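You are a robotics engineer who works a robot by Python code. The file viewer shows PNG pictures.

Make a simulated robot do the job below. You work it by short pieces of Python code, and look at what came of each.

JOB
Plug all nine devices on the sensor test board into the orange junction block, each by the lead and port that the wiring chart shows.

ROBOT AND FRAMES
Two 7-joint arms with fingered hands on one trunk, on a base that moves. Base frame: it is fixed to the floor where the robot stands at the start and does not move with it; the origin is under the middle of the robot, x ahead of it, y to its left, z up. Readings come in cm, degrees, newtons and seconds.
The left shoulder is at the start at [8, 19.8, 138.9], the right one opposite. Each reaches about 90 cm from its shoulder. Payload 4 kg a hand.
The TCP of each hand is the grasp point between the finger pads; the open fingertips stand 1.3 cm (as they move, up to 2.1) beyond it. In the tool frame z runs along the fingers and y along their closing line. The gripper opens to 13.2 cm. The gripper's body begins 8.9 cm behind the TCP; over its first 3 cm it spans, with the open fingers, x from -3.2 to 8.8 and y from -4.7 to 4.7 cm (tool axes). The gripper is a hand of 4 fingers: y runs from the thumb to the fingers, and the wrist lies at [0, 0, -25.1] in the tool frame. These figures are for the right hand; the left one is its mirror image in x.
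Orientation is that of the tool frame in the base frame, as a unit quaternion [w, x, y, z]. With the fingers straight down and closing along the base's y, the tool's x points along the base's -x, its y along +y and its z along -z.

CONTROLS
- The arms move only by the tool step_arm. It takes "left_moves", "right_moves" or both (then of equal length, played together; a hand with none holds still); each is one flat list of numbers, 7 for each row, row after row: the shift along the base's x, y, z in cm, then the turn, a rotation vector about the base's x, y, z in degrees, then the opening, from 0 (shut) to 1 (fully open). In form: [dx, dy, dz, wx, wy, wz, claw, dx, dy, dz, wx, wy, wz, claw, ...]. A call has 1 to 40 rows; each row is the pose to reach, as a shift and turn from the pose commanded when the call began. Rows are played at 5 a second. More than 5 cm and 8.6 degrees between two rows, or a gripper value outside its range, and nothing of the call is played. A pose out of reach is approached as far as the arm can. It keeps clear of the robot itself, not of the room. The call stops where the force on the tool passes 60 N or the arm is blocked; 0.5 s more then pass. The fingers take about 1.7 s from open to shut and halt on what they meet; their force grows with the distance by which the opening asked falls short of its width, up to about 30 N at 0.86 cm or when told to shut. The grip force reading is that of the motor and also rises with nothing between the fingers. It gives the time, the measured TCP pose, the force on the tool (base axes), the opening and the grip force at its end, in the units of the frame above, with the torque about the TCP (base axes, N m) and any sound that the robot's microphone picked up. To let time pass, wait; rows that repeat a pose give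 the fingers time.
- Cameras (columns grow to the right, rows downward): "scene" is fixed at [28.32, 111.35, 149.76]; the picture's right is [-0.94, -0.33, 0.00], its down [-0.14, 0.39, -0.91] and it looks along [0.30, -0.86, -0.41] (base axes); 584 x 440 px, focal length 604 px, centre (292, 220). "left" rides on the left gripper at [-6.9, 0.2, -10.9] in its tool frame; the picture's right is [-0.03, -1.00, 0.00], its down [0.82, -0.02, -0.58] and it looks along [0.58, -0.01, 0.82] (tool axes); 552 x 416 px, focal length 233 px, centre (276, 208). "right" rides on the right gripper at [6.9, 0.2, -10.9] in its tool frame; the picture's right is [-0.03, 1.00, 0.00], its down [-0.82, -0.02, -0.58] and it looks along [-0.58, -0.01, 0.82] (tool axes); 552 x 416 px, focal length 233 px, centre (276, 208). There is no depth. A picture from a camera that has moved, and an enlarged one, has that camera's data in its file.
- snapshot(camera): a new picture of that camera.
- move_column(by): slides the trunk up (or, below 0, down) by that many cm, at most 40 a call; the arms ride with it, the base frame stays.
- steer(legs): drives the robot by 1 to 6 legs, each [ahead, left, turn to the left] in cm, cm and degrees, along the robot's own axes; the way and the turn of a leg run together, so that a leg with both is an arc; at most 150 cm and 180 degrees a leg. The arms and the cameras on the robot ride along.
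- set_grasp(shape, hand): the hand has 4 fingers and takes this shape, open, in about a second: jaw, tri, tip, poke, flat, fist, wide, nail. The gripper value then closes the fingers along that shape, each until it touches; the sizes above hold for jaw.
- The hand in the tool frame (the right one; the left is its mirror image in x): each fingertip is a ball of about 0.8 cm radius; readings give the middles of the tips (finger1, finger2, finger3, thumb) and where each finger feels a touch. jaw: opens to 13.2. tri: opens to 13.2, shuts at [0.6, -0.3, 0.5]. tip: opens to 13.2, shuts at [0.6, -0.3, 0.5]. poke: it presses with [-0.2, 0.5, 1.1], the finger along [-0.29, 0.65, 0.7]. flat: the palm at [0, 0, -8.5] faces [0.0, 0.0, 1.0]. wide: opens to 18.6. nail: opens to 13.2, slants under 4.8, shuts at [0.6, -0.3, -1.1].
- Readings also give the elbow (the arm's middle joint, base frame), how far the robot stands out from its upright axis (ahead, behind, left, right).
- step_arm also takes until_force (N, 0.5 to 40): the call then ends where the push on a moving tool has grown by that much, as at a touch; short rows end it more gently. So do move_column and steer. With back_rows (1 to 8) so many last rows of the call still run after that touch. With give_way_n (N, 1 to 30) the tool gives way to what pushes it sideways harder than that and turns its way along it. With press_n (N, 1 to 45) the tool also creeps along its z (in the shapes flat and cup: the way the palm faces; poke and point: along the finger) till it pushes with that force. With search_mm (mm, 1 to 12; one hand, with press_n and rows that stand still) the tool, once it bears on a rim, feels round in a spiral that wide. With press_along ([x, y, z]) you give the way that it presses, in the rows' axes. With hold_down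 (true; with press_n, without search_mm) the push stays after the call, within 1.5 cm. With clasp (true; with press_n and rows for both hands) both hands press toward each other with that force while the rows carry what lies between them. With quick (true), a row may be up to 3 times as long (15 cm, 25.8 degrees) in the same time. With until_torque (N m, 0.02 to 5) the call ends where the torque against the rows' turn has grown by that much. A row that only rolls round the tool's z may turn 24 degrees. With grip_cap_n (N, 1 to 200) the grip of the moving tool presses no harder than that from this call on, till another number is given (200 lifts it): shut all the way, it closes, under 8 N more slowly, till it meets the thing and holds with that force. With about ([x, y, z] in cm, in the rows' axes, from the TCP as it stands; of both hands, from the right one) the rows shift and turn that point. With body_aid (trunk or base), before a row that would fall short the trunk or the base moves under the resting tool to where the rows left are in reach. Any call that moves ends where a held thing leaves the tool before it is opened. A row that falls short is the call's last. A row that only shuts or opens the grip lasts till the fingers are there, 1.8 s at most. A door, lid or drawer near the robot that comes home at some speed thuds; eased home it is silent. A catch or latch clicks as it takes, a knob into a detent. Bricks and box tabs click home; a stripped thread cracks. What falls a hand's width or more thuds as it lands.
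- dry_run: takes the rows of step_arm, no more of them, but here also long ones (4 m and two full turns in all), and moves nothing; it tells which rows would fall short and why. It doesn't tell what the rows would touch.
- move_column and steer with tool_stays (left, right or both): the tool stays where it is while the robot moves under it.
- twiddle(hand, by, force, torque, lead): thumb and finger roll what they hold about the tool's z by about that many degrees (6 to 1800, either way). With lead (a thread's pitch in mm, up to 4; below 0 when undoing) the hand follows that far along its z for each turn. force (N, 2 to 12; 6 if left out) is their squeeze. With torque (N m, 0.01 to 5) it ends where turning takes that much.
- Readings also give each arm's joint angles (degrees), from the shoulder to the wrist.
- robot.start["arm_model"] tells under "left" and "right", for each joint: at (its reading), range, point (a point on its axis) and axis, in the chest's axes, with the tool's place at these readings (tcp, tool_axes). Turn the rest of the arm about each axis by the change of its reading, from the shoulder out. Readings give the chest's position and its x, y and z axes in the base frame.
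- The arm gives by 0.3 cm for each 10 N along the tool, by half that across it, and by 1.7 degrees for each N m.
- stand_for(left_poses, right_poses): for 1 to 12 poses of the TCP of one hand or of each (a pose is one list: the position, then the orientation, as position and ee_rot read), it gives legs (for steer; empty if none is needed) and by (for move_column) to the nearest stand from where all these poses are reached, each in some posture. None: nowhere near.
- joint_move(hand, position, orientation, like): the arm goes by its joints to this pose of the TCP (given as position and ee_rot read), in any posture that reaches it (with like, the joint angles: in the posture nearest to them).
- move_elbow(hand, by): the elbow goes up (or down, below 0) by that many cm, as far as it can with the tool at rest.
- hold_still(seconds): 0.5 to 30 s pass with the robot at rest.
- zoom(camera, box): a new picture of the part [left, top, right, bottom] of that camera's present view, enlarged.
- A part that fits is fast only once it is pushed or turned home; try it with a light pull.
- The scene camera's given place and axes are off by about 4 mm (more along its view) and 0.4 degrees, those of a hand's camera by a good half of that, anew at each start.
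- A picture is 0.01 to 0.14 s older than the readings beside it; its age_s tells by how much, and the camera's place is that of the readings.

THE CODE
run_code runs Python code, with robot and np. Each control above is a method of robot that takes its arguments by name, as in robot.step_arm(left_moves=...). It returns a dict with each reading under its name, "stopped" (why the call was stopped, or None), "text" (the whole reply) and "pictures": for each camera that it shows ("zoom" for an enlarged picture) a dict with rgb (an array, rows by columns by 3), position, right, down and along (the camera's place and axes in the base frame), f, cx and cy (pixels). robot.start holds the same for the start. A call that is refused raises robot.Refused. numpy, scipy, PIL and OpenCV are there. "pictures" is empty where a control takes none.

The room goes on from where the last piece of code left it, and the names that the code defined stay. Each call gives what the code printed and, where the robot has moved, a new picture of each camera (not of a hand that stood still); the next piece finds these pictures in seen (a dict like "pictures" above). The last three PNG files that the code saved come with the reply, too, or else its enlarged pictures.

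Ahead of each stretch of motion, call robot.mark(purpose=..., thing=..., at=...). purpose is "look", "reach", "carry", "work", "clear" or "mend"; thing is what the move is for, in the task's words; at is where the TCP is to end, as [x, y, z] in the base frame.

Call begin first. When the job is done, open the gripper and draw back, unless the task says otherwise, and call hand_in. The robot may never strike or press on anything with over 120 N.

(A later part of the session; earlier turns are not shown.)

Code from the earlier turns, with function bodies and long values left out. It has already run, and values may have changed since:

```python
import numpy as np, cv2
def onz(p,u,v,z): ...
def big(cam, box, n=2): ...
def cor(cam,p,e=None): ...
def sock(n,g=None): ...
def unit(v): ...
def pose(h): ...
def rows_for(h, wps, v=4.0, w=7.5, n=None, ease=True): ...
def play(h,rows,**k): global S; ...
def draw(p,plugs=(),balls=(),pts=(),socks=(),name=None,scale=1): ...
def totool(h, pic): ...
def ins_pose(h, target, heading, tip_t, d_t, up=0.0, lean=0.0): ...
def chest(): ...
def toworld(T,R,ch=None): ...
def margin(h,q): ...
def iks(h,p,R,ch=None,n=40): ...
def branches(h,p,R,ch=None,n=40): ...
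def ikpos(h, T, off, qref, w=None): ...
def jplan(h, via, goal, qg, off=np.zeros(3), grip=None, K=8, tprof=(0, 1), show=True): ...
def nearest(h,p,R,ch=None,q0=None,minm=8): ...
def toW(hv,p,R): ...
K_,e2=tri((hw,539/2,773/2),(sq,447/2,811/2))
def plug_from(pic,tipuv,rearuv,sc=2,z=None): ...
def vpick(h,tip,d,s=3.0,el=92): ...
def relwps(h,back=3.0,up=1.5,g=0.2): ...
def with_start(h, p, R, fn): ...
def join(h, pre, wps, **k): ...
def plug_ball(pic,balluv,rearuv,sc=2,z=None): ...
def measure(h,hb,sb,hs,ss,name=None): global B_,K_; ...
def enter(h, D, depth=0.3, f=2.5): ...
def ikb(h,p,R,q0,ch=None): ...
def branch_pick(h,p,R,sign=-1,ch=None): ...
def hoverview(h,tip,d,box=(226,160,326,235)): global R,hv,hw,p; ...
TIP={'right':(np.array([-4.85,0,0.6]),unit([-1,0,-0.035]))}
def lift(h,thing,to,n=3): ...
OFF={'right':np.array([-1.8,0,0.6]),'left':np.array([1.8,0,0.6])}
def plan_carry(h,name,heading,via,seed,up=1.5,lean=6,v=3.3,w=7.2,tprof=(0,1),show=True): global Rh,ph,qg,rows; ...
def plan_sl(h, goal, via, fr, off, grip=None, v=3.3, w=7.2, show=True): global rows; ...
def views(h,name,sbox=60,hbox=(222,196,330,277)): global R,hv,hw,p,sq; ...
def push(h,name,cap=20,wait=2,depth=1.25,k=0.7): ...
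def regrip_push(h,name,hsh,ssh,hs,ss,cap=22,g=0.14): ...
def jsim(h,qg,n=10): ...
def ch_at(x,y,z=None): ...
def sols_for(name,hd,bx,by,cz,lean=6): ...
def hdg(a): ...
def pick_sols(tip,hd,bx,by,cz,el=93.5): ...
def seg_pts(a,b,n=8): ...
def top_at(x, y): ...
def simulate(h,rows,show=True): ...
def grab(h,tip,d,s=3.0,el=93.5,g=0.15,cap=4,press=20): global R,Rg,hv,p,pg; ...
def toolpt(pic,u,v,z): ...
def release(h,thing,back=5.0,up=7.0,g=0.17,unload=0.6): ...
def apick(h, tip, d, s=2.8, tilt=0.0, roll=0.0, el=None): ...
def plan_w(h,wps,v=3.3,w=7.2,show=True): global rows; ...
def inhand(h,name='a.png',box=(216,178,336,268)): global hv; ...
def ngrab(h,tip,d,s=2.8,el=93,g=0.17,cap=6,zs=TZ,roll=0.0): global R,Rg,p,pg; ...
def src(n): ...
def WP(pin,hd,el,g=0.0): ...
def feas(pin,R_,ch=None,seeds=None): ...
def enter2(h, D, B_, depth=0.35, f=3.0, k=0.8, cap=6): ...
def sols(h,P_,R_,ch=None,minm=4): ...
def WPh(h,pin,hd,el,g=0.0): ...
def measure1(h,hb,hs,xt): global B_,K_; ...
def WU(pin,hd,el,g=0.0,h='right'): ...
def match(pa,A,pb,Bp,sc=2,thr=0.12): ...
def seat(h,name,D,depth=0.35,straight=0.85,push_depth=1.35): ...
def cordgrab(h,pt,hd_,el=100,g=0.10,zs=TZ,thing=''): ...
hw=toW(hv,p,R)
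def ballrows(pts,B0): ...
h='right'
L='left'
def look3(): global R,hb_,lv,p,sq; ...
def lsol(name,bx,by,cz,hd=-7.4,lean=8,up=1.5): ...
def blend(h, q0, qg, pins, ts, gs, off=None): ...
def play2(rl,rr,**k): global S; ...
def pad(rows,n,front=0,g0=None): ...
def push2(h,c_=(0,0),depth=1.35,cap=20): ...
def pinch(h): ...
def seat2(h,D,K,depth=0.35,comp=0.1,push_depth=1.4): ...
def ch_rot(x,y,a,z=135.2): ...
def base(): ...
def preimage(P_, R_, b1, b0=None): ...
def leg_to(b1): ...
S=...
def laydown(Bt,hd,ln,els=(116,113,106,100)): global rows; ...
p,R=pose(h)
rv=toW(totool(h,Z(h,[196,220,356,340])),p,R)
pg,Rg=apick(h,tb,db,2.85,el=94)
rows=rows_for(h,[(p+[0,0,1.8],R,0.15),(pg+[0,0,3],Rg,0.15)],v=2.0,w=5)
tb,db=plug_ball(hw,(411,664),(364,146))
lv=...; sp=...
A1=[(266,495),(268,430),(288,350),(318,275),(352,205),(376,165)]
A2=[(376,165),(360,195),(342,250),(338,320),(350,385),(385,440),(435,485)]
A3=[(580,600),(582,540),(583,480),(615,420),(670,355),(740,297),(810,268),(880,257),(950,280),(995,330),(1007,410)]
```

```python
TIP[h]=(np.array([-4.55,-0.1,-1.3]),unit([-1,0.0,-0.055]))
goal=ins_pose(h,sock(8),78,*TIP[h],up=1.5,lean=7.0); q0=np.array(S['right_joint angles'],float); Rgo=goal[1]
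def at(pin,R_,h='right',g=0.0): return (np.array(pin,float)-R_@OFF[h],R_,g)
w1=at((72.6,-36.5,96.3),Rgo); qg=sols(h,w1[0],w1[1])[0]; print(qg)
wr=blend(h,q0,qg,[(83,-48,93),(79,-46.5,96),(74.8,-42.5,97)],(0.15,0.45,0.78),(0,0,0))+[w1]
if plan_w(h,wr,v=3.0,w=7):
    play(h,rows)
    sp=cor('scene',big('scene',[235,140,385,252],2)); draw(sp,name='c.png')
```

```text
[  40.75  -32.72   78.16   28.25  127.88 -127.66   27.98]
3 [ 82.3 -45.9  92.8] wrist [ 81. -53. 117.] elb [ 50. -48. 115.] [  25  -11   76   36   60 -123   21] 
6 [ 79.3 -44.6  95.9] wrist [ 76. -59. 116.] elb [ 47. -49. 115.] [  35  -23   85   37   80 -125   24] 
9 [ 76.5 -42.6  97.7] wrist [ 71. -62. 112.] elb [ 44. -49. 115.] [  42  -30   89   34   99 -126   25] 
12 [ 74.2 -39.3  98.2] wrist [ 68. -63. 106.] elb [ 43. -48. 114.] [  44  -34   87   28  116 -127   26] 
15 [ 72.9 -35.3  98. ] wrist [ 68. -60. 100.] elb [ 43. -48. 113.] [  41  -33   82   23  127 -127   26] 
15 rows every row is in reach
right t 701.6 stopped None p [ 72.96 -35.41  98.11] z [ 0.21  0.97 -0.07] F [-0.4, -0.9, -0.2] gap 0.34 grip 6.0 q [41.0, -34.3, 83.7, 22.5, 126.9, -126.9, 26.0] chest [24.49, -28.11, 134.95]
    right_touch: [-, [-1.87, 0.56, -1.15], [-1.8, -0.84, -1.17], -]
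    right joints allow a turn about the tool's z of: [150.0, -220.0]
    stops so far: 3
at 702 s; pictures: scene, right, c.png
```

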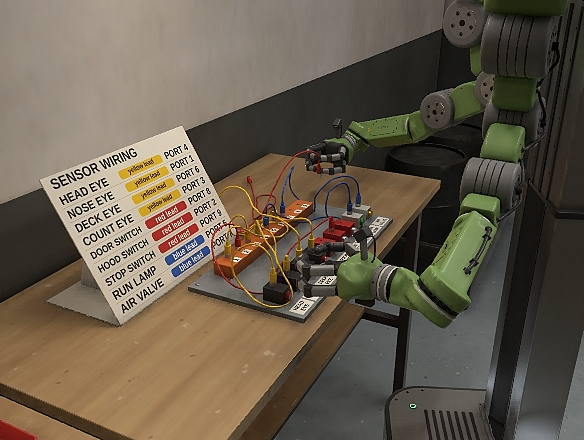

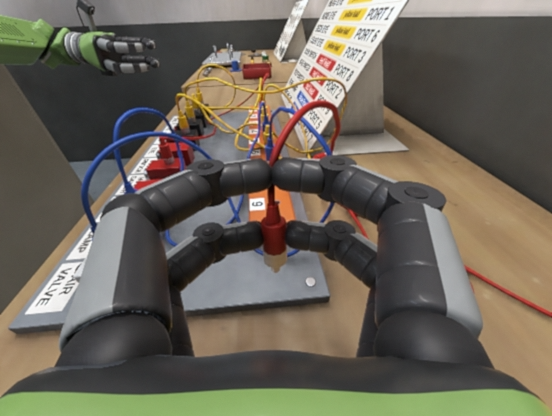

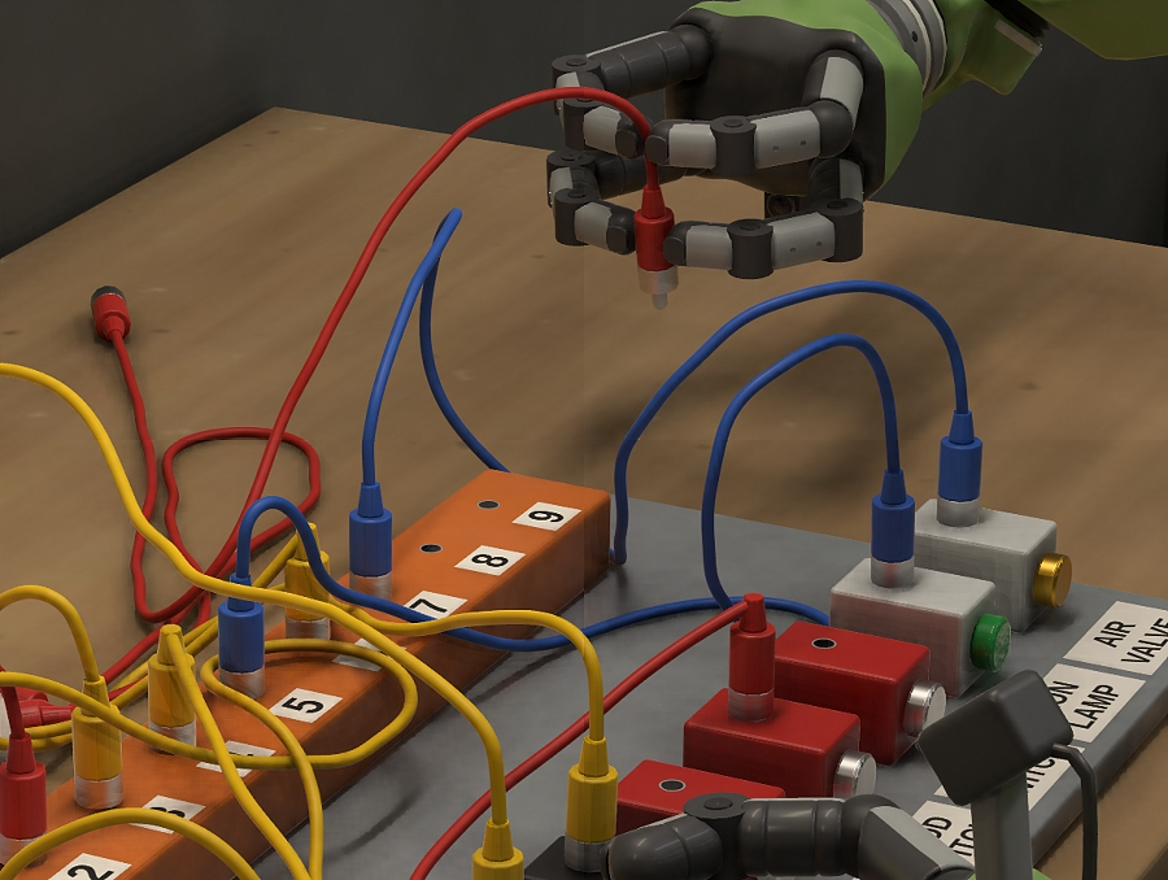

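```python
wr=[at((72.9,-31,96.0),Rgo),at((73.7,-26.5,95.5),Rgo),at((74.9,-23,95),Rgo),(goal[0],goal[1],0)]
if plan_w(h,wr,v=1.6,w=7,show=False):
    play(h,rows)
    views(h,8,sbox=50,hbox=(218,205,334,292))
    sp=cor('scene',big('scene',[235,140,385,252],2)); draw(sp,name='c.png')
```

```text
12 rows every row is in reach
right t 704.6 stopped None p [ 75.64 -19.97  96.21] z [ 0.2   0.98 -0.06] F [-0.6, 0.1, -0.6] gap 0.34 grip 6.0 q [13.9, -31.6, 75.6, 27.1, 117.9, -91.4, 8.2] chest [24.49, -28.08, 134.95]
    right_touch: [-, [-1.88, 0.64, -1.19], [-1.79, -0.81, -1.21], -]
    right joints allow a turn about the tool's z of: [170.0, -190.0]
    stops so far: 3
at 705 s; pictures: scene, right, a.png, b.png, c.png
```

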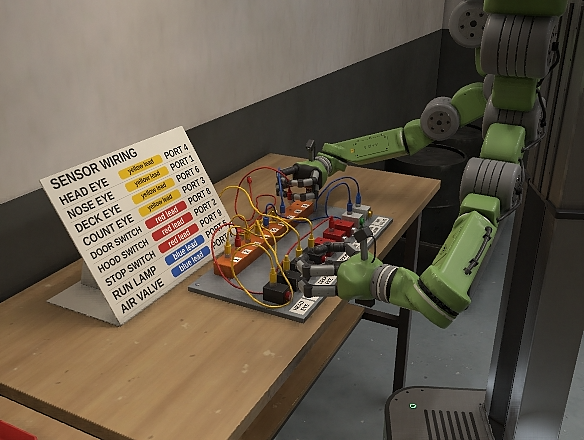

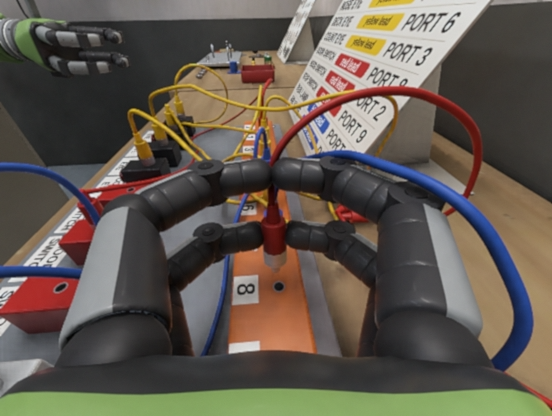

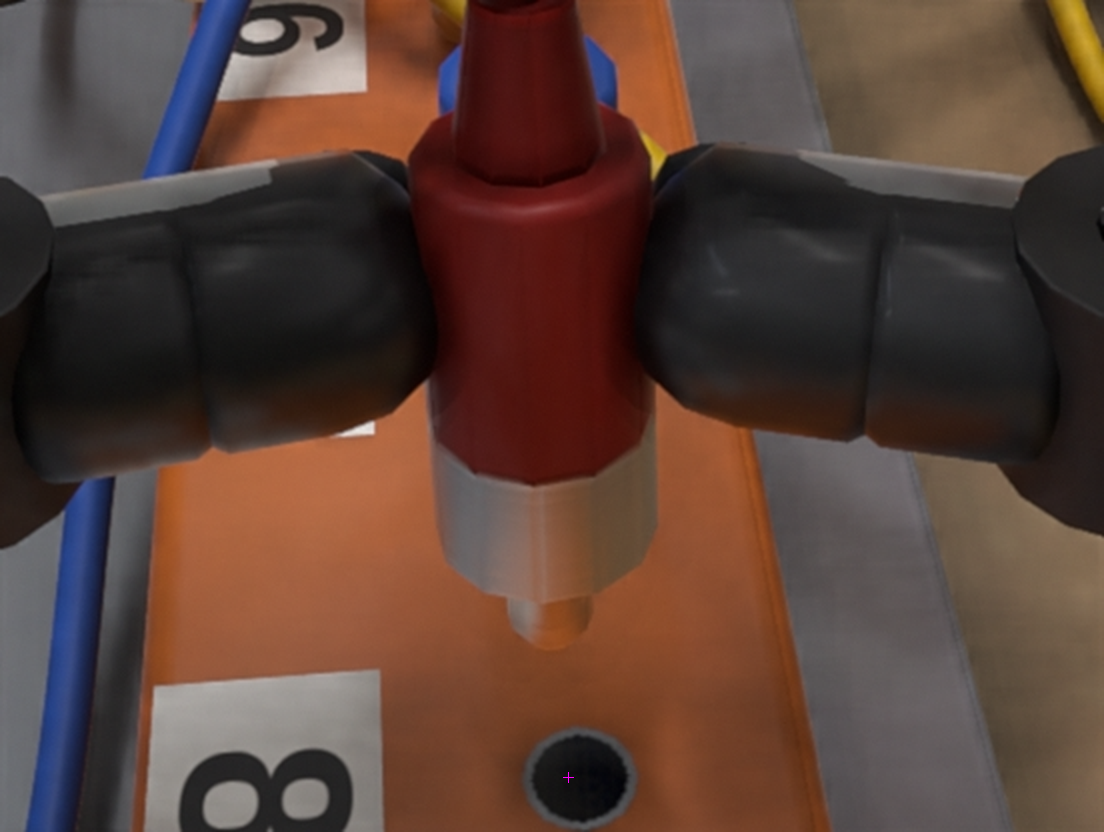

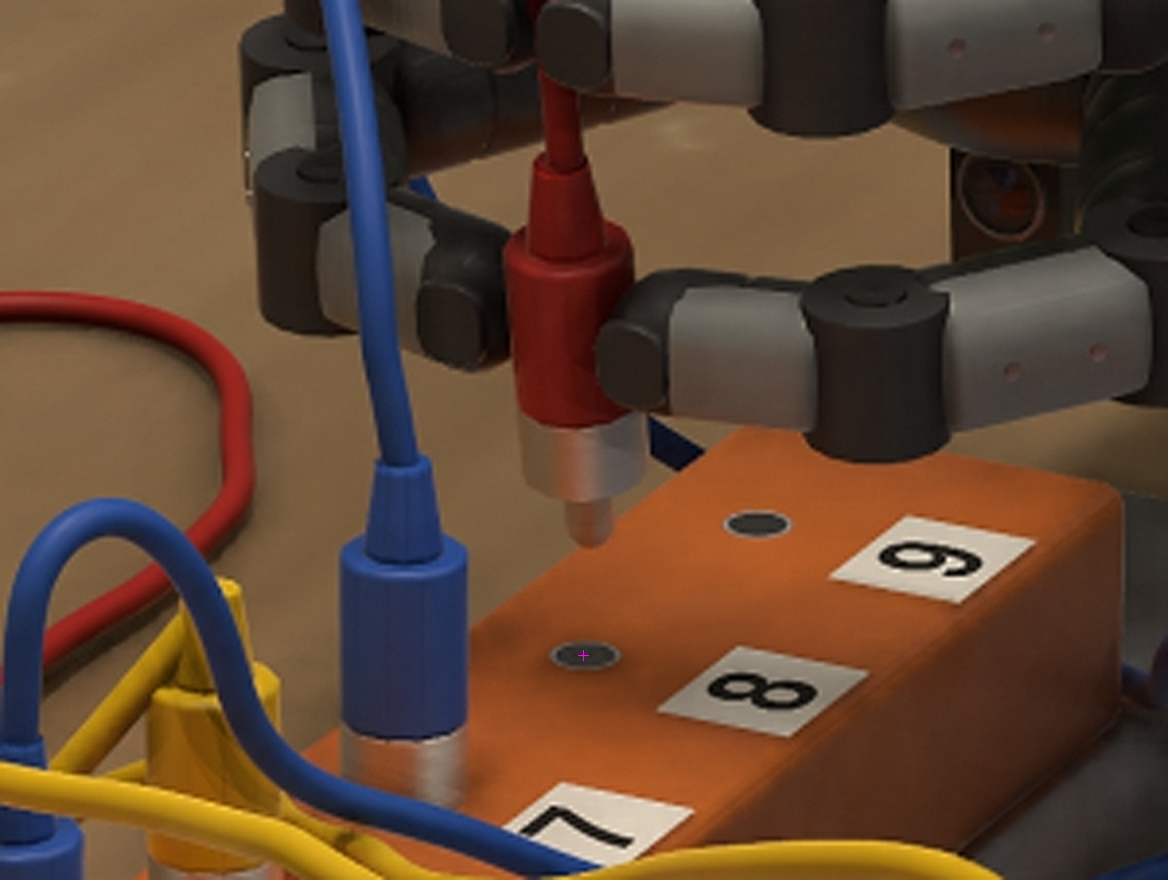

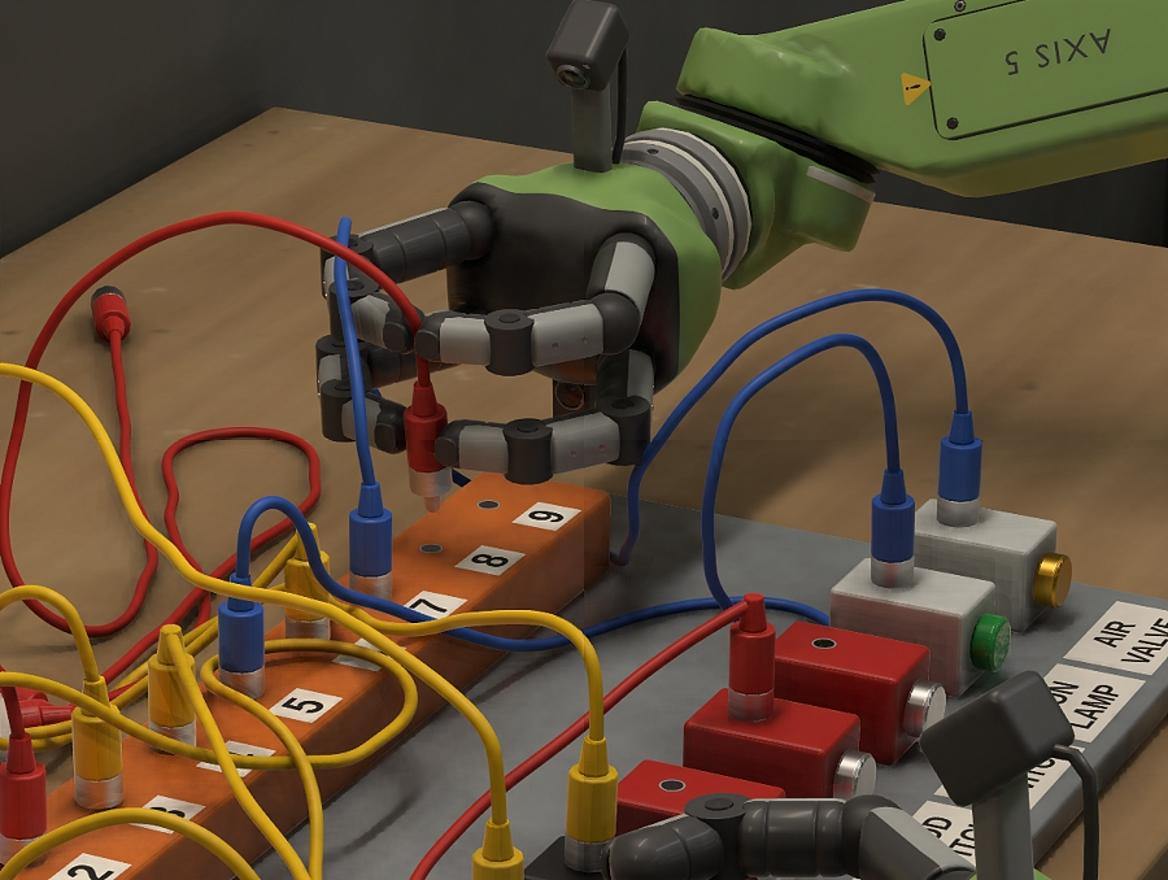

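```python
def seat3(h,D,K,depth=0.35,comp=0.08,push_depth=1.4):
    p0,R0=pose(h); z0=D[2]+0.27
    play(h,[[D[0]*.7,D[1]*.7,(z0+0.4)*0.55,0,0,0,0],[D[0],D[1],z0+0.4,0,0,0,0]])
    e=np.array([D[0],D[1],z0+0.4])-(pose(h)[0]-p0); print('residual',e)
    play(h,[[e[0],e[1],e[2]*0.5-z,0,0,0,0] for z in (0.15,0.35,0.55,0.4+depth)],until_force=4.0)
    got=pose(h)[0]-p0; print('entered',got,'wanted',D[0],D[1],z0-depth)
    if np.linalg.norm(S[h+'_ft_force'])>4.5 or got[2]>z0-0.12: print('!! contact at the mouth'); return False
    c_=K-pinch(h); c_[2]=0; print('straighten',c_)
    if np.linalg.norm(c_)>0.15:
        play(h,[[c_[0]*a,c_[1]*a,-0.12*a,0,0,0,0] for a in (0.35,0.7,1.0)])
        if np.linalg.norm(S[h+'_ft_force'])>6.5: print('!! force while straightening'); return False
    c_=K-pinch(h); c_[2]=0; c_=c_*0.7-unit([R0[0,2],R0[1,2],0])*comp; print('push with',c_)
    return push2(h,c_[:2],depth=push_depth)
D=measure(h,(550,609),(590,525),(580,778),(585,655))
robot.mark(purpose='work',thing='red plug into port 8',at=list(map(float,p+D+[0,0,-1.0])))
print(seat3(h,D,K_))
views(h,8,sbox=50,hbox=(218,205,334,292))
```

```text
ball [ 75.26 -21.5   91.84] [0.04, 0.04] tool [-4.46 -0.09 -1.3 ] socket [ 75.39 -21.73  90.22] [0.04, 0.04] diff [ 0.14 -0.23 -1.62]
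right t 705.5 stopped None p [ 75.9  -20.12  95.31] z [ 0.21  0.98 -0.06] F [0.3, 0.0, 0.2] gap 0.34 grip 6.2 q [14.3, -29.6, 73.5, 26.0, 118.2, -91.9, 7.2] chest [24.51, -28.08, 134.95]
    right_touch: [-, [-1.92, 0.63, -1.3], [-1.76, -0.82, -1.14], -]
    right joints allow a turn about the tool's z of: [170.0, -190.0]
    stops so far: 3
residual [-0.12 -0.08 -0.05]
right t 706.6 stopped None p [ 75.7  -20.37  94.53] z [ 0.21  0.98 -0.06] F [1.0, 0.8, 2.4] gap 0.33 grip 5.8 q [14.5, -28.9, 72.1, 25.6, 118.5, -92.1, 6.2] chest [24.48, -28.06, 134.96]
    right_touch: [-, [-1.93, 0.59, -1.25], [-1.77, -0.81, -1.13], -]
    right joints allow a turn about the tool's z of: [170.0, -190.0]
    stops so far: 3
entered [ 0.06 -0.4  -1.68] wanted 0.13664262347585066 -0.2274396688115914 -1.7045210488055478
straighten [-0.03 -0.13  0.  ]
push with [-0.04 -0.17  0.  ]
right t 708.7 stopped None p [ 75.83 -20.42  93.65] z [ 0.21  0.98 -0.06] F [-1.2, 1.1, 14.0] gap 0.18 grip 20.3 q [14.8, -26.9, 69.8, 24.7, 119.0, -92.4, 4.7] chest [24.39, -28.16, 134.93]
    right_touch: [-, [-1.8, 0.65, -1.11], [-1.82, -0.79, -1.18], -]
    right joints allow a turn about the tool's z of: [170.0, -190.0]
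    heard: snap
    stops so far: 3
moved [ 0.13 -0.05 -0.88]
True
at 709 s; pictures: scene, right, a.png, b.png
```

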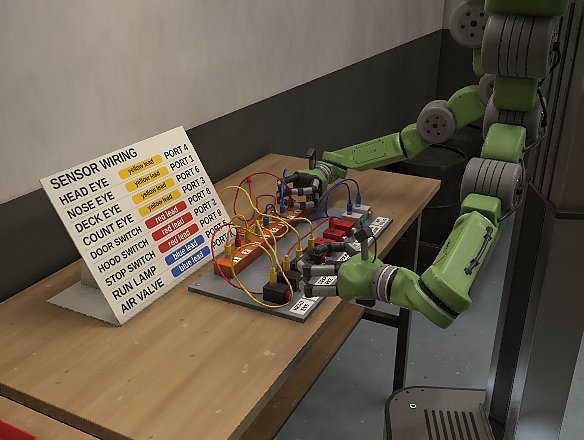

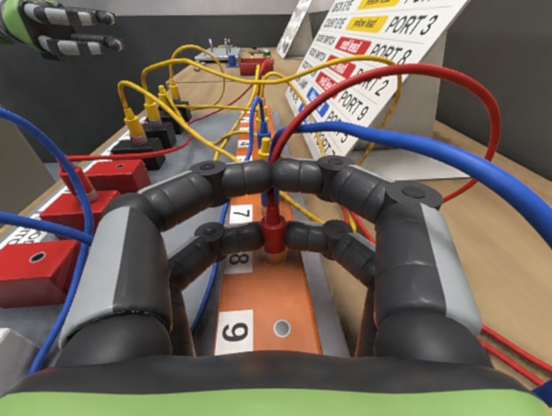

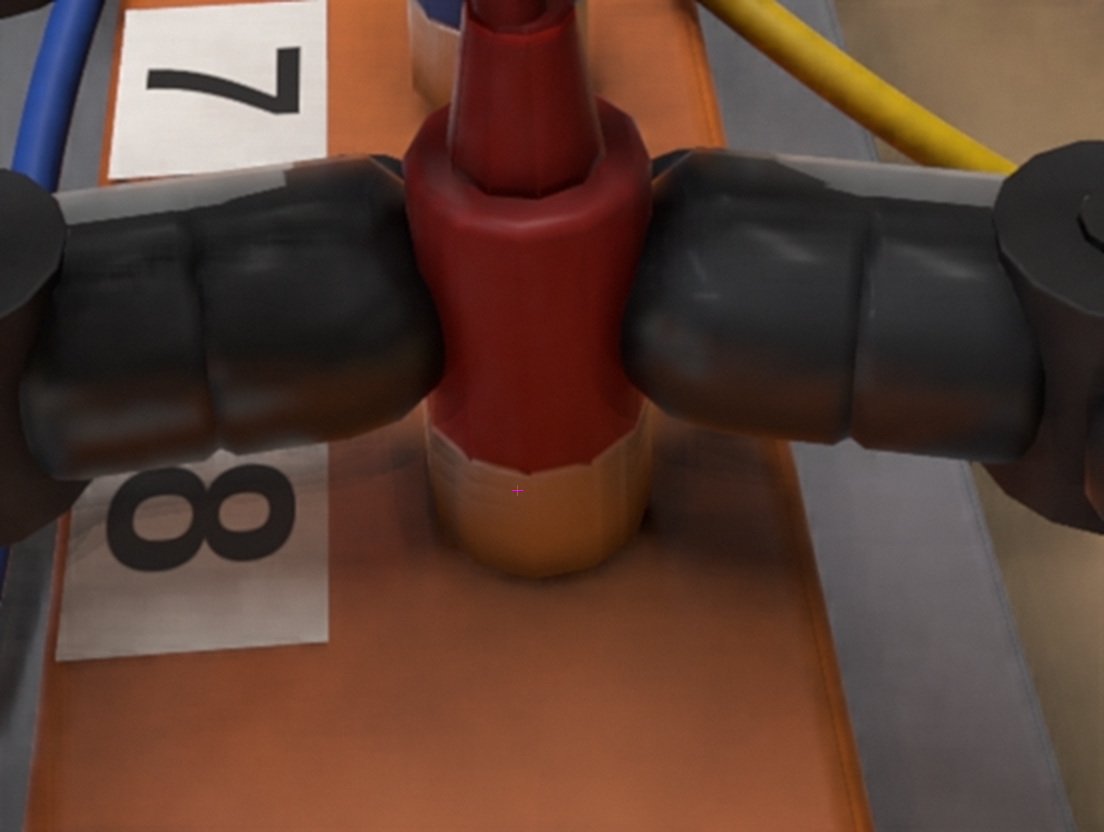

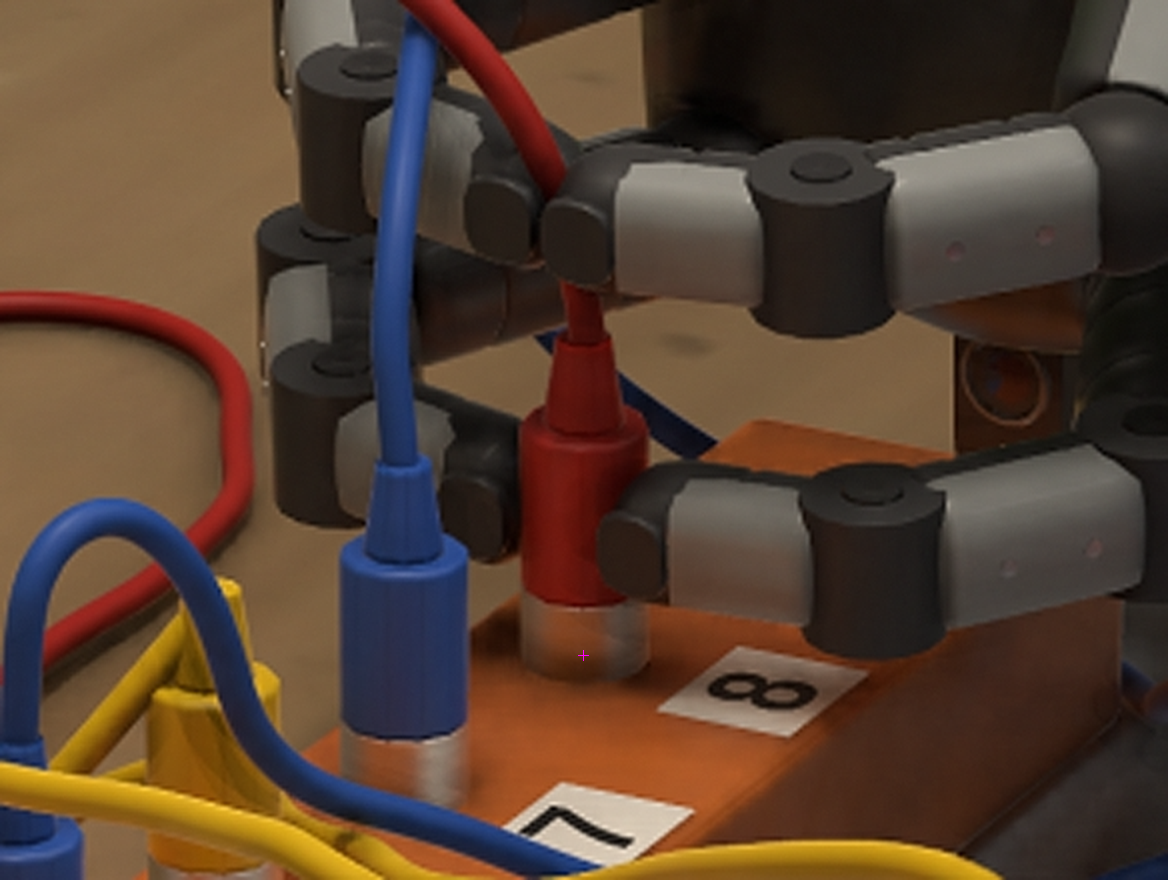

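```python
p,R=pose(h); fw=unit([R[0,2],R[1,2],0])
wr=[(p+[0,0,1.0]-fw*0.5,R,0.15),(p+[0,0,1.6]-fw*4,R,0.15),(p+[-0.5,0,2.2]-fw*10,R,0.14),(p+[0.3,0,4]-fw*16,R,0.12)]
ok=plan_w(h,wr,v=3.0,w=7,show=False); print(ok)
if ok:
    rr=np.vstack([[[0,0,0.85,0,0,0,0.15]]*2,rows]); rr[2:5,6]=0.15; rr[2:4,2]=np.maximum(rr[2:4,2],0.9)
    robot.mark(purpose='clear',thing='red plug in port 8',at=list(map(float,wr[-1][0])))
    play(h,rr)
    sp=cor('scene',big('scene',[215,150,335,240],2)); draw(sp,name='c.png')
    p,R=pose(h); rv=toW(totool(h,big(h,[300,90,552,330],2)),p,R); draw(rv,name='a.png')
    pl,Rl_=pose(L); lv=toW(totool(L,big(L,[360,70,490,168],2)),pl,Rl_); draw(lv,name='b.png')
```

```text
8 rows every row is in reach
True
right t 711.2 stopped None p [ 72.76 -36.03  97.13] z [ 0.21  0.98 -0.06] F [0.3, -0.2, 0.1] gap 1.62 grip 0.1 q [42.1, -31.2, 78.5, 24.1, 128.2, -129.6, 26.2] chest [24.55, -28.11, 134.95]
    right joints allow a turn about the tool's z of: [150.0, -210.0]
    stops so far: 3
at 711 s; pictures: scene, right, c.png, a.png, b.png
```

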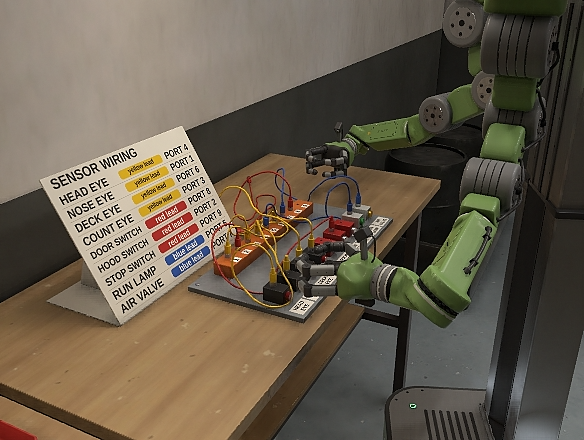

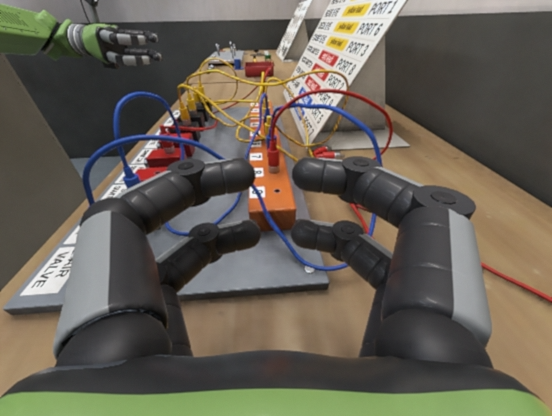

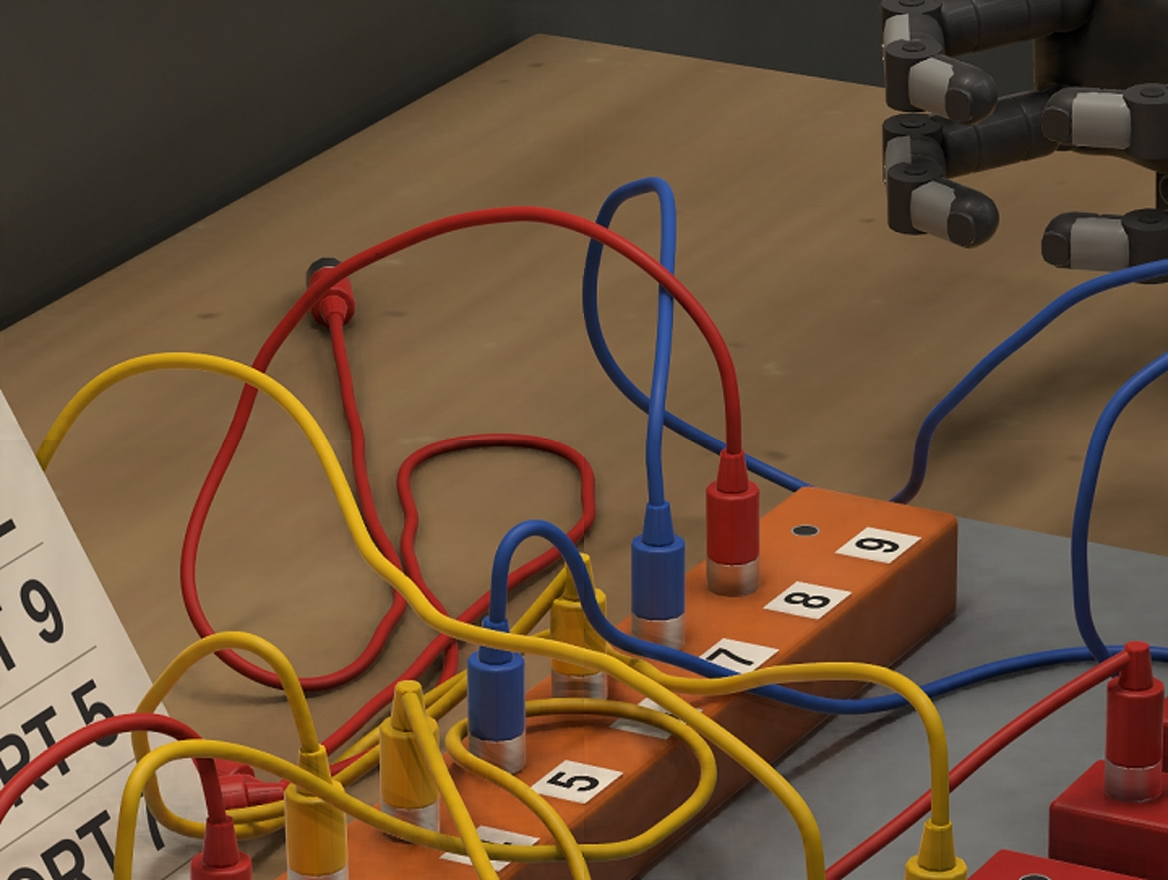

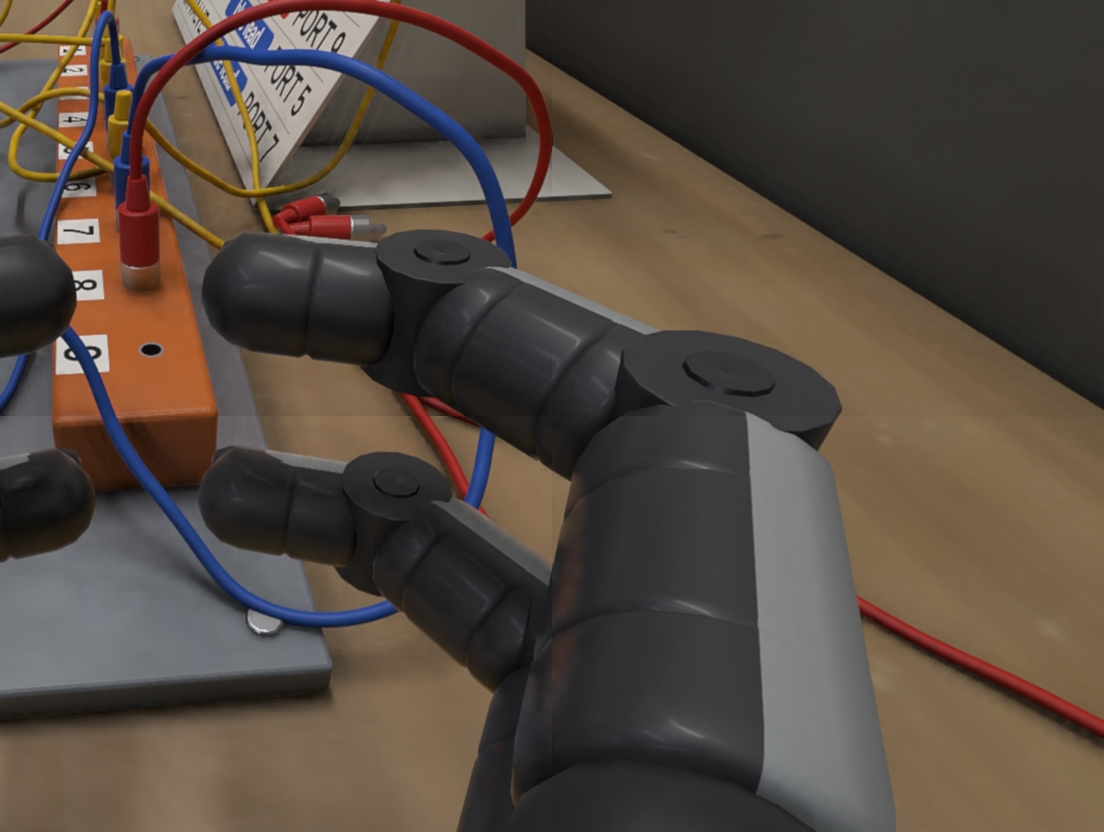

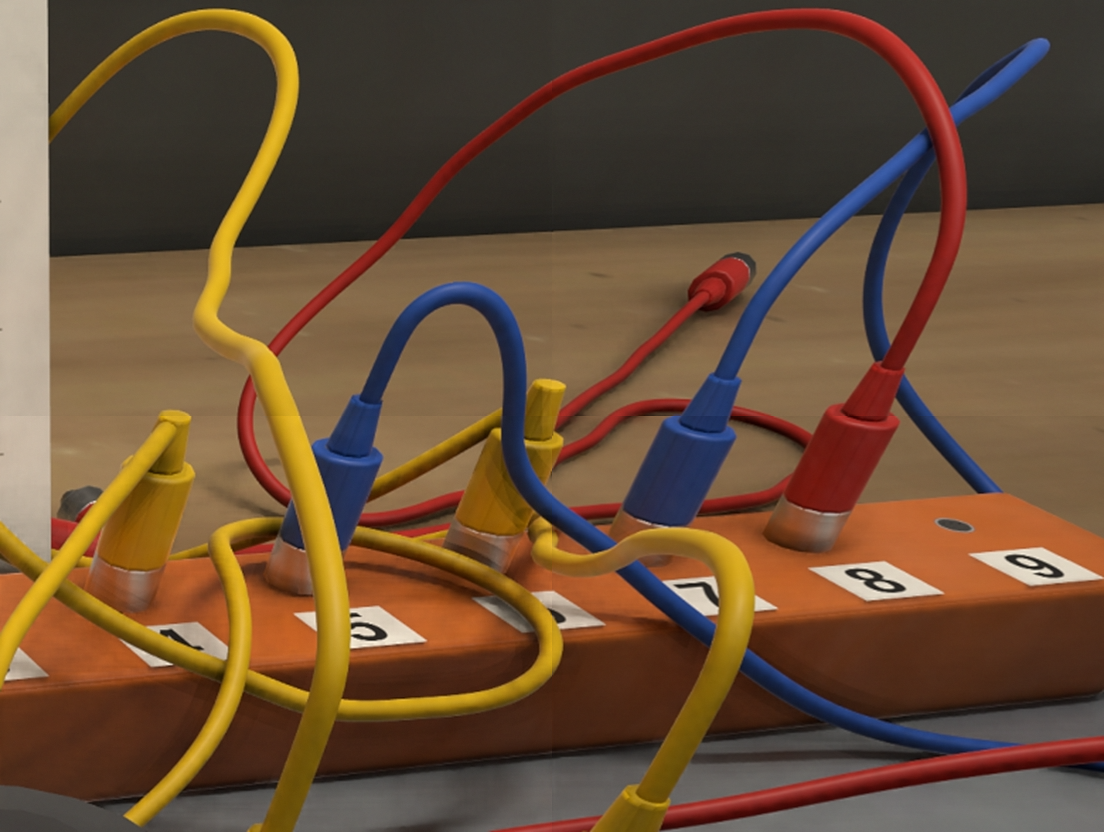

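```python
U3=[onz(sp,*uv,86.25) for uv in [(440,640),(510,583),(555,555),(585,530),(590,495),(582,460),(545,443),(495,438),(440,447),(408,470),(405,520),(408,560),(430,600)]]
print(np.round(U3,1).tolist())
print('R2',[np.round(onz(sp,*uv,86.25),1).tolist() for uv in [(335,325),(352,410),(365,500),(398,600),(370,660),(310,685),(250,672)]])
A2=[(660,350),(667,260),(667,195),(650,183),(615,197),(593,250),(590,320),(620,385),(680,425),(745,460),(800,487)]
match(rv,[(230,55),(330,62),(420,105),(480,165),(505,250),(485,450),(470,505),(380,610),(310,620),(230,590)],sp,A2,sc=1,thr=0.2)
print('R2 arch'); match(rv,[(180,55),(260,15),(350,5),(450,35),(530,90),(545,150),(520,210)],sp,[(733,450),(725,360),(680,290),(600,230),(520,213),(430,228),(340,272),(270,350),(230,450),(190,550),(200,630),(250,672)],sc=1,thr=0.2)
for hd in (60,75,90,105):
    P_,R_,_=WU((85,-36,90),hd,100); print(hd,[np.round(q).astype(int).tolist() for q in sols(h,P_,R_)])
```

```text
[[84.7, -24.3, 86.2], [84.4, -28.7, 86.2], [83.9, -31.0, 86.2], [83.8, -33.0, 86.2], [84.6, -35.5, 86.2], [85.8, -38.0, 86.2], [87.3, -38.9, 86.2], [88.9, -38.8, 86.2], [90.1, -37.5, 86.2], [90.3, -35.5, 86.2], [88.9, -32.0, 86.2], [87.7, -29.2, 86.2], [86.0, -26.8, 86.2]]
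R2 [[97.1, -46.0, 86.2], [93.7, -39.4, 86.2], [90.6, -33.0, 86.2], [86.8, -26.5, 86.2], [86.0, -22.4, 86.2], [86.8, -20.3, 86.2], [88.7, -20.6, 86.2]]
(230, 55) [[77.8, -23.6, 98.2], [78.8, -20.6, 97.4], [78.8, -20.6, 97.4]]
(330, 62) [[79.3, -27.0, 98.9], [79.5, -26.8, 98.9], [79.6, -26.7, 98.9]]
(420, 105) [[80.5, -29.3, 98.3], [80.6, -29.2, 98.3], [80.6, -29.1, 98.3]]
(480, 165) [[81.2, -31.1, 97.6], [81.3, -31.0, 97.6], [81.4, -30.9, 97.5]]
(505, 250) [[81.2, -32.8, 96.5], [82.7, -30.9, 95.4], [82.7, -30.9, 95.3]]
(485, 450) [[81.7, -33.6, 91.6], [82.3, -32.8, 90.7]]
(470, 505) [[81.6, -33.7, 89.7]]
(380, 610) [[78.9, -35.0, 87.9]]
(310, 620) []
(230, 590) []
R2 arch
(180, 55) [[76.8, -22.0, 97.9]]
(260, 15) [[79.0, -22.6, 99.0], [84.2, -7.7, 95.4]]
(350, 5) [[81.4, -23.1, 99.2], [81.5, -23.0, 99.2], [85.4, -14.6, 97.2]]
(450, 35) [[84.6, -23.4, 98.3], [84.7, -23.3, 98.2], [84.8, -23.0, 98.1]]
(530, 90) [[85.7, -26.0, 97.3], [85.8, -25.9, 97.3], [85.9, -25.8, 97.2]]
(545, 150) [[84.5, -28.9, 96.9], [89.0, -23.3, 94.4]]
(520, 210) [[83.0, -30.6, 96.2], [89.8, -22.0, 91.6], [89.8, -21.9, 91.5]]
60 [[2, 15, 36, 51, 46, -140, -85], [2, 41, -21, 88, 57, -154, -75]]
75 [[2, 15, 34, 55, 44, -138, -102]]
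90 [[2, 15, 31, 59, 41, -136, -118]]
105 [[2, 14, 29, 62, 39, -134, -135]]
at 711 s; pictures: none, as the robot has not moved
```

```python
pc=np.array([88.1,-38.9,86.73]); Pc,Rc_,_=WU(pc+[0,0,3.5],0,100); qg=sols(h,Pc,Rc_)[0]; q0=np.array(S['right_joint angles'],float); print(qg)
wr=blend(h,q0,qg,[(76,-41,97),(81.5,-43,97),(86.5,-41,94.5)],(0.25,0.55,0.85),(0.11,0.1,0.1))+[(Pc,Rc_,0.10)]
robot.mark(purpose='reach',thing="last red lead's bend, to draw it out",at=list(map(float,Pc-[0,0,3.5])))
if plan_w(h,wr,v=3.3,w=7):
    play(h,rows)
    p,R=pose(h); rv=toW(totool(h,big(h,[146,100,406,300],2)),p,R); draw(rv,name='a.png',pts=[pc-[0,0,0.48]])
```

```text
[   8.5    23.05   37.5    35.7    51.59 -134.95  -32.85]
3 [ 73.7 -37.5  97.7] wrist [ 70. -62. 103.] elb [ 44. -48. 113.] [  42  -29   80   28  121 -132   22] 
6 [ 75.4 -39.2  97.9] wrist [ 72. -61. 109.] elb [ 45. -49. 113.] [  40  -27   81   35  110 -132   13] 
9 [ 77.9 -40.7  97.5] wrist [ 77. -60. 114.] elb [ 48. -49. 114.] [  35  -17   78   37  100 -137    6] 
12 [ 80.6 -41.4  96.6] wrist [ 80. -55. 117.] elb [ 51. -48. 114.] [  29   -9   72   40   88 -138   -3] 
15 [ 83.4 -40.8  95. ] wrist [ 85. -50. 118.] elb [ 55. -47. 114.] [  20    3   62   39   75 -141  -13] 
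18 [ 85.5 -39.7  91.7] wrist [ 89. -42. 116.] elb [ 58. -44. 114.] [  12   16   46   39   60 -139  -26] 
20 [ 86.1 -38.9  89.5] wrist [ 90. -39. 114.] elb [ 60. -42. 114.] [   8   23   36   37   52 -136  -32] 
20 rows every row is in reach
right t 715.7 stopped None p [ 85.96 -39.08  89.51] z [-0.18 -0.   -0.98] F [-0.7, 0.2, 0.2] gap 1.28 grip 0.0 q [8.5, 21.5, 39.3, 35.9, 52.1, -135.8, -32.1] chest [24.65, -28.15, 135.04]
    right joints allow a turn about the tool's z of: [210.0, -150.0]
    stops so far: 3
at 716 s; pictures: scene, right, a.png
```

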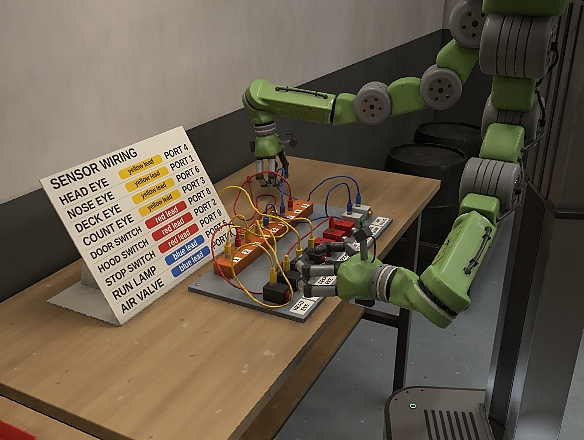

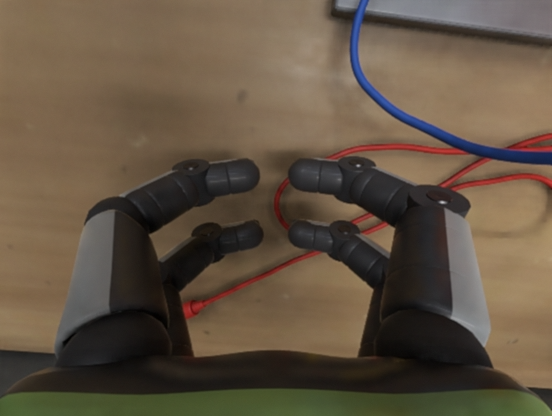

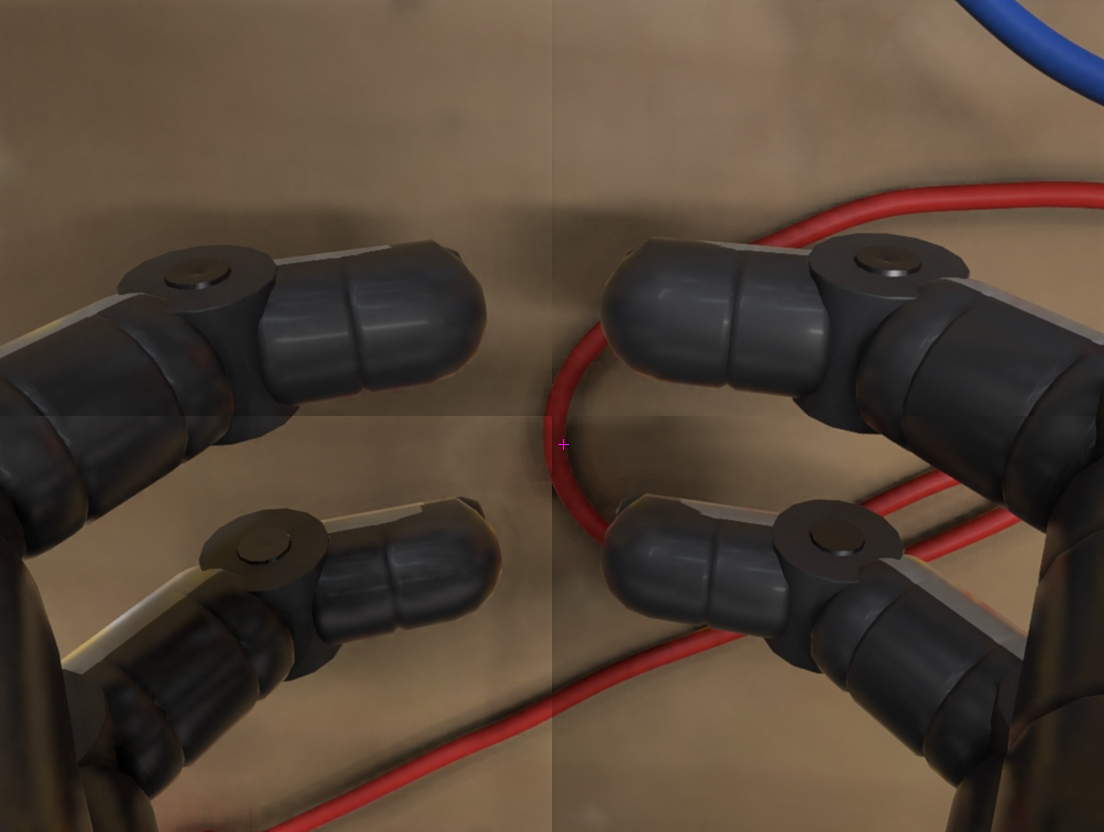

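```python
pt=onz(rv,555,432,86.22); print(pt)
if cordgrab(h,pt,0,el=100,g=0.09):
    robot.mark(purpose='carry',thing='last red lead, drawn out from under the arches',at=[73.,-67.,87.])
    wr=[WU((87.9,-39.8,88.5),0,100),WU((86.5,-46,91),-4,99),WU((83.5,-54,92),-12,97)]
    if plan_w(h,wr,v=2.2,w=5,show=False):
        play(h,rows); print(S[h+'_fingertips'])
        sp=cor('scene',big('scene',[215,140,335,230],2)); draw(sp,name='c.png')
```

```text
[ 87.87 -39.04  86.22]
2 rows every row is in reach
right t 716.5 stopped None p [ 86.09 -39.06  86.21] z [-0.17 -0.   -0.99] F [-0.9, -0.3, 0.1] gap 1.26 grip 0.1 q [8.4, 23.2, 32.9, 36.8, 47.1, -128.5, -37.5] chest [24.67, -28.17, 135.05]
    right joints allow a turn about the tool's z of: [220.0, -140.0]
    stops so far: 3
right t 718.6 stopped None p [ 86.11 -39.06  86.17] z [-0.17 -0.   -0.99] F [0.7, -0.5, 3.8] gap 0.0 grip 7.6 q [8.4, 23.0, 32.8, 37.0, 46.9, -128.1, -37.7] chest [24.61, -28.16, 135.04]
    right_touch: [-, [-2.36, 0.31, -0.31], [-2.2, -0.42, -0.2], -]
    right joints allow a turn about the tool's z of: [220.0, -140.0]
    stops so far: 3
[ 0.21 -0.02  0.21] [[1.84, 0.53, -1.03], [-1.84, 0.62, -1.06], [-1.75, -0.68, -1.03], [1.88, -0.55, -1.01]]
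10 rows every row is in reach
right t 721.2 stopped None p [ 81.61 -53.71  90.83] z [-0.13  0.03 -0.99] F [-0.6, -0.7, -0.5] gap 0.0 grip 7.9 q [26.3, 4.6, 54.3, 43.9, 56.4, -142.4, -33.4] chest [24.62, -28.23, 135.07]
    right joints allow a turn about the tool's z of: [220.0, -150.0]
    stops so far: 3
[[1.84, 0.53, -1.03], [-1.84, 0.62, -1.06], [-1.75, -0.68, -1.03], [1.88, -0.55, -1.01]]
at 721 s; pictures: scene, right, c.png
```

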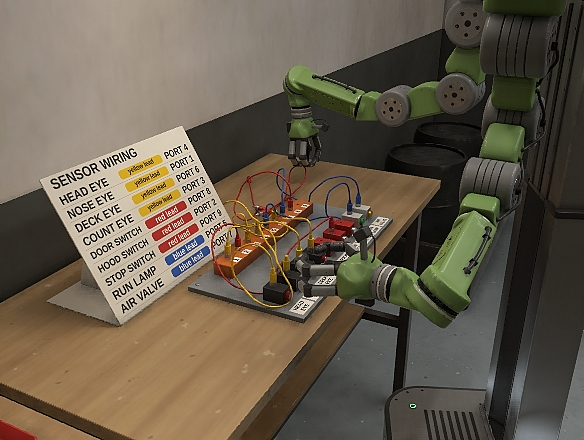

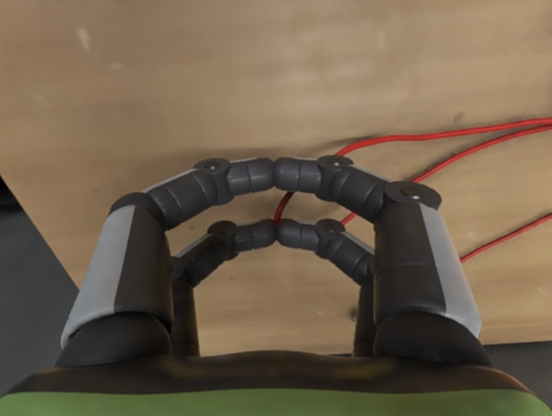

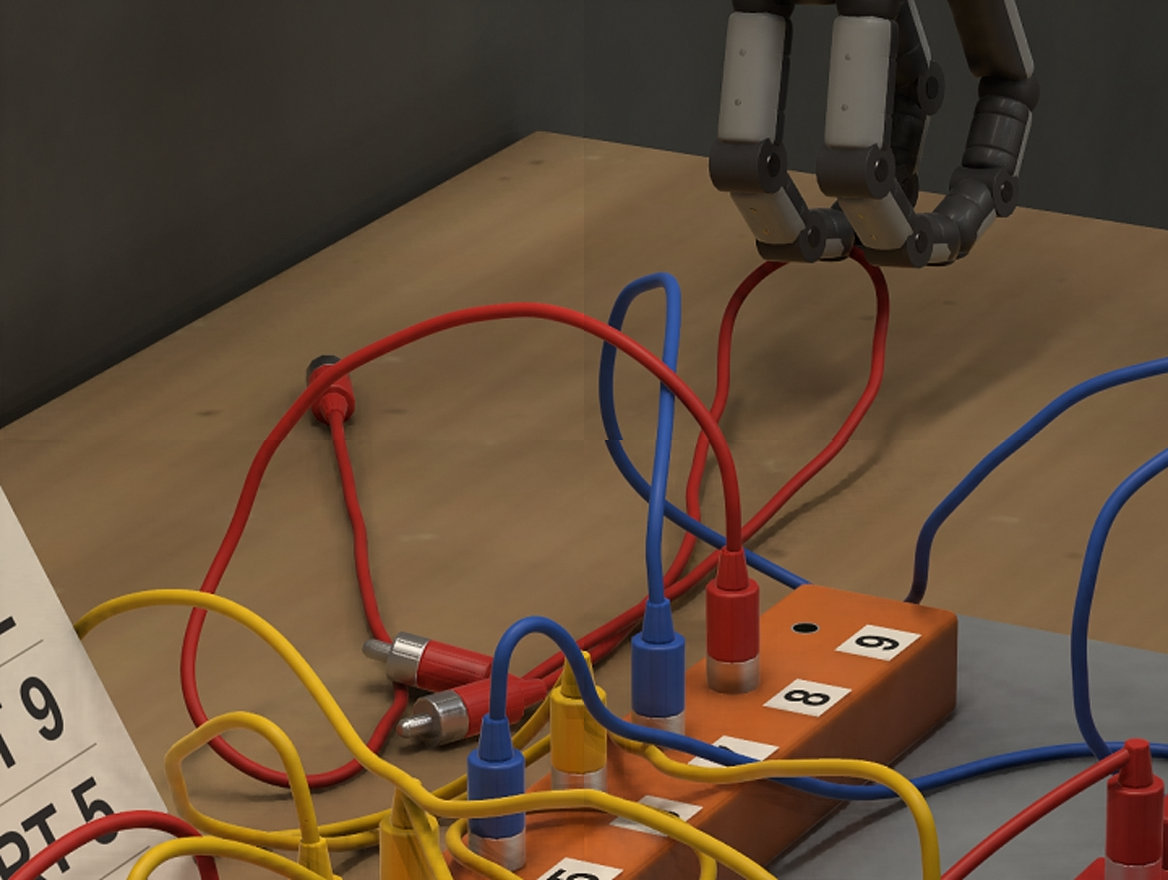

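```python
sq=cor('scene',big('scene',[243,195,291,231],2)); draw(sq,name='b.png')
pl,Rl_=pose(L); lv=toW(totool(L,big(L,[360,70,490,168],2)),pl,Rl_); draw(lv,name='a.png')
```

```text
at 725 s; pictures: b.png, a.png
```

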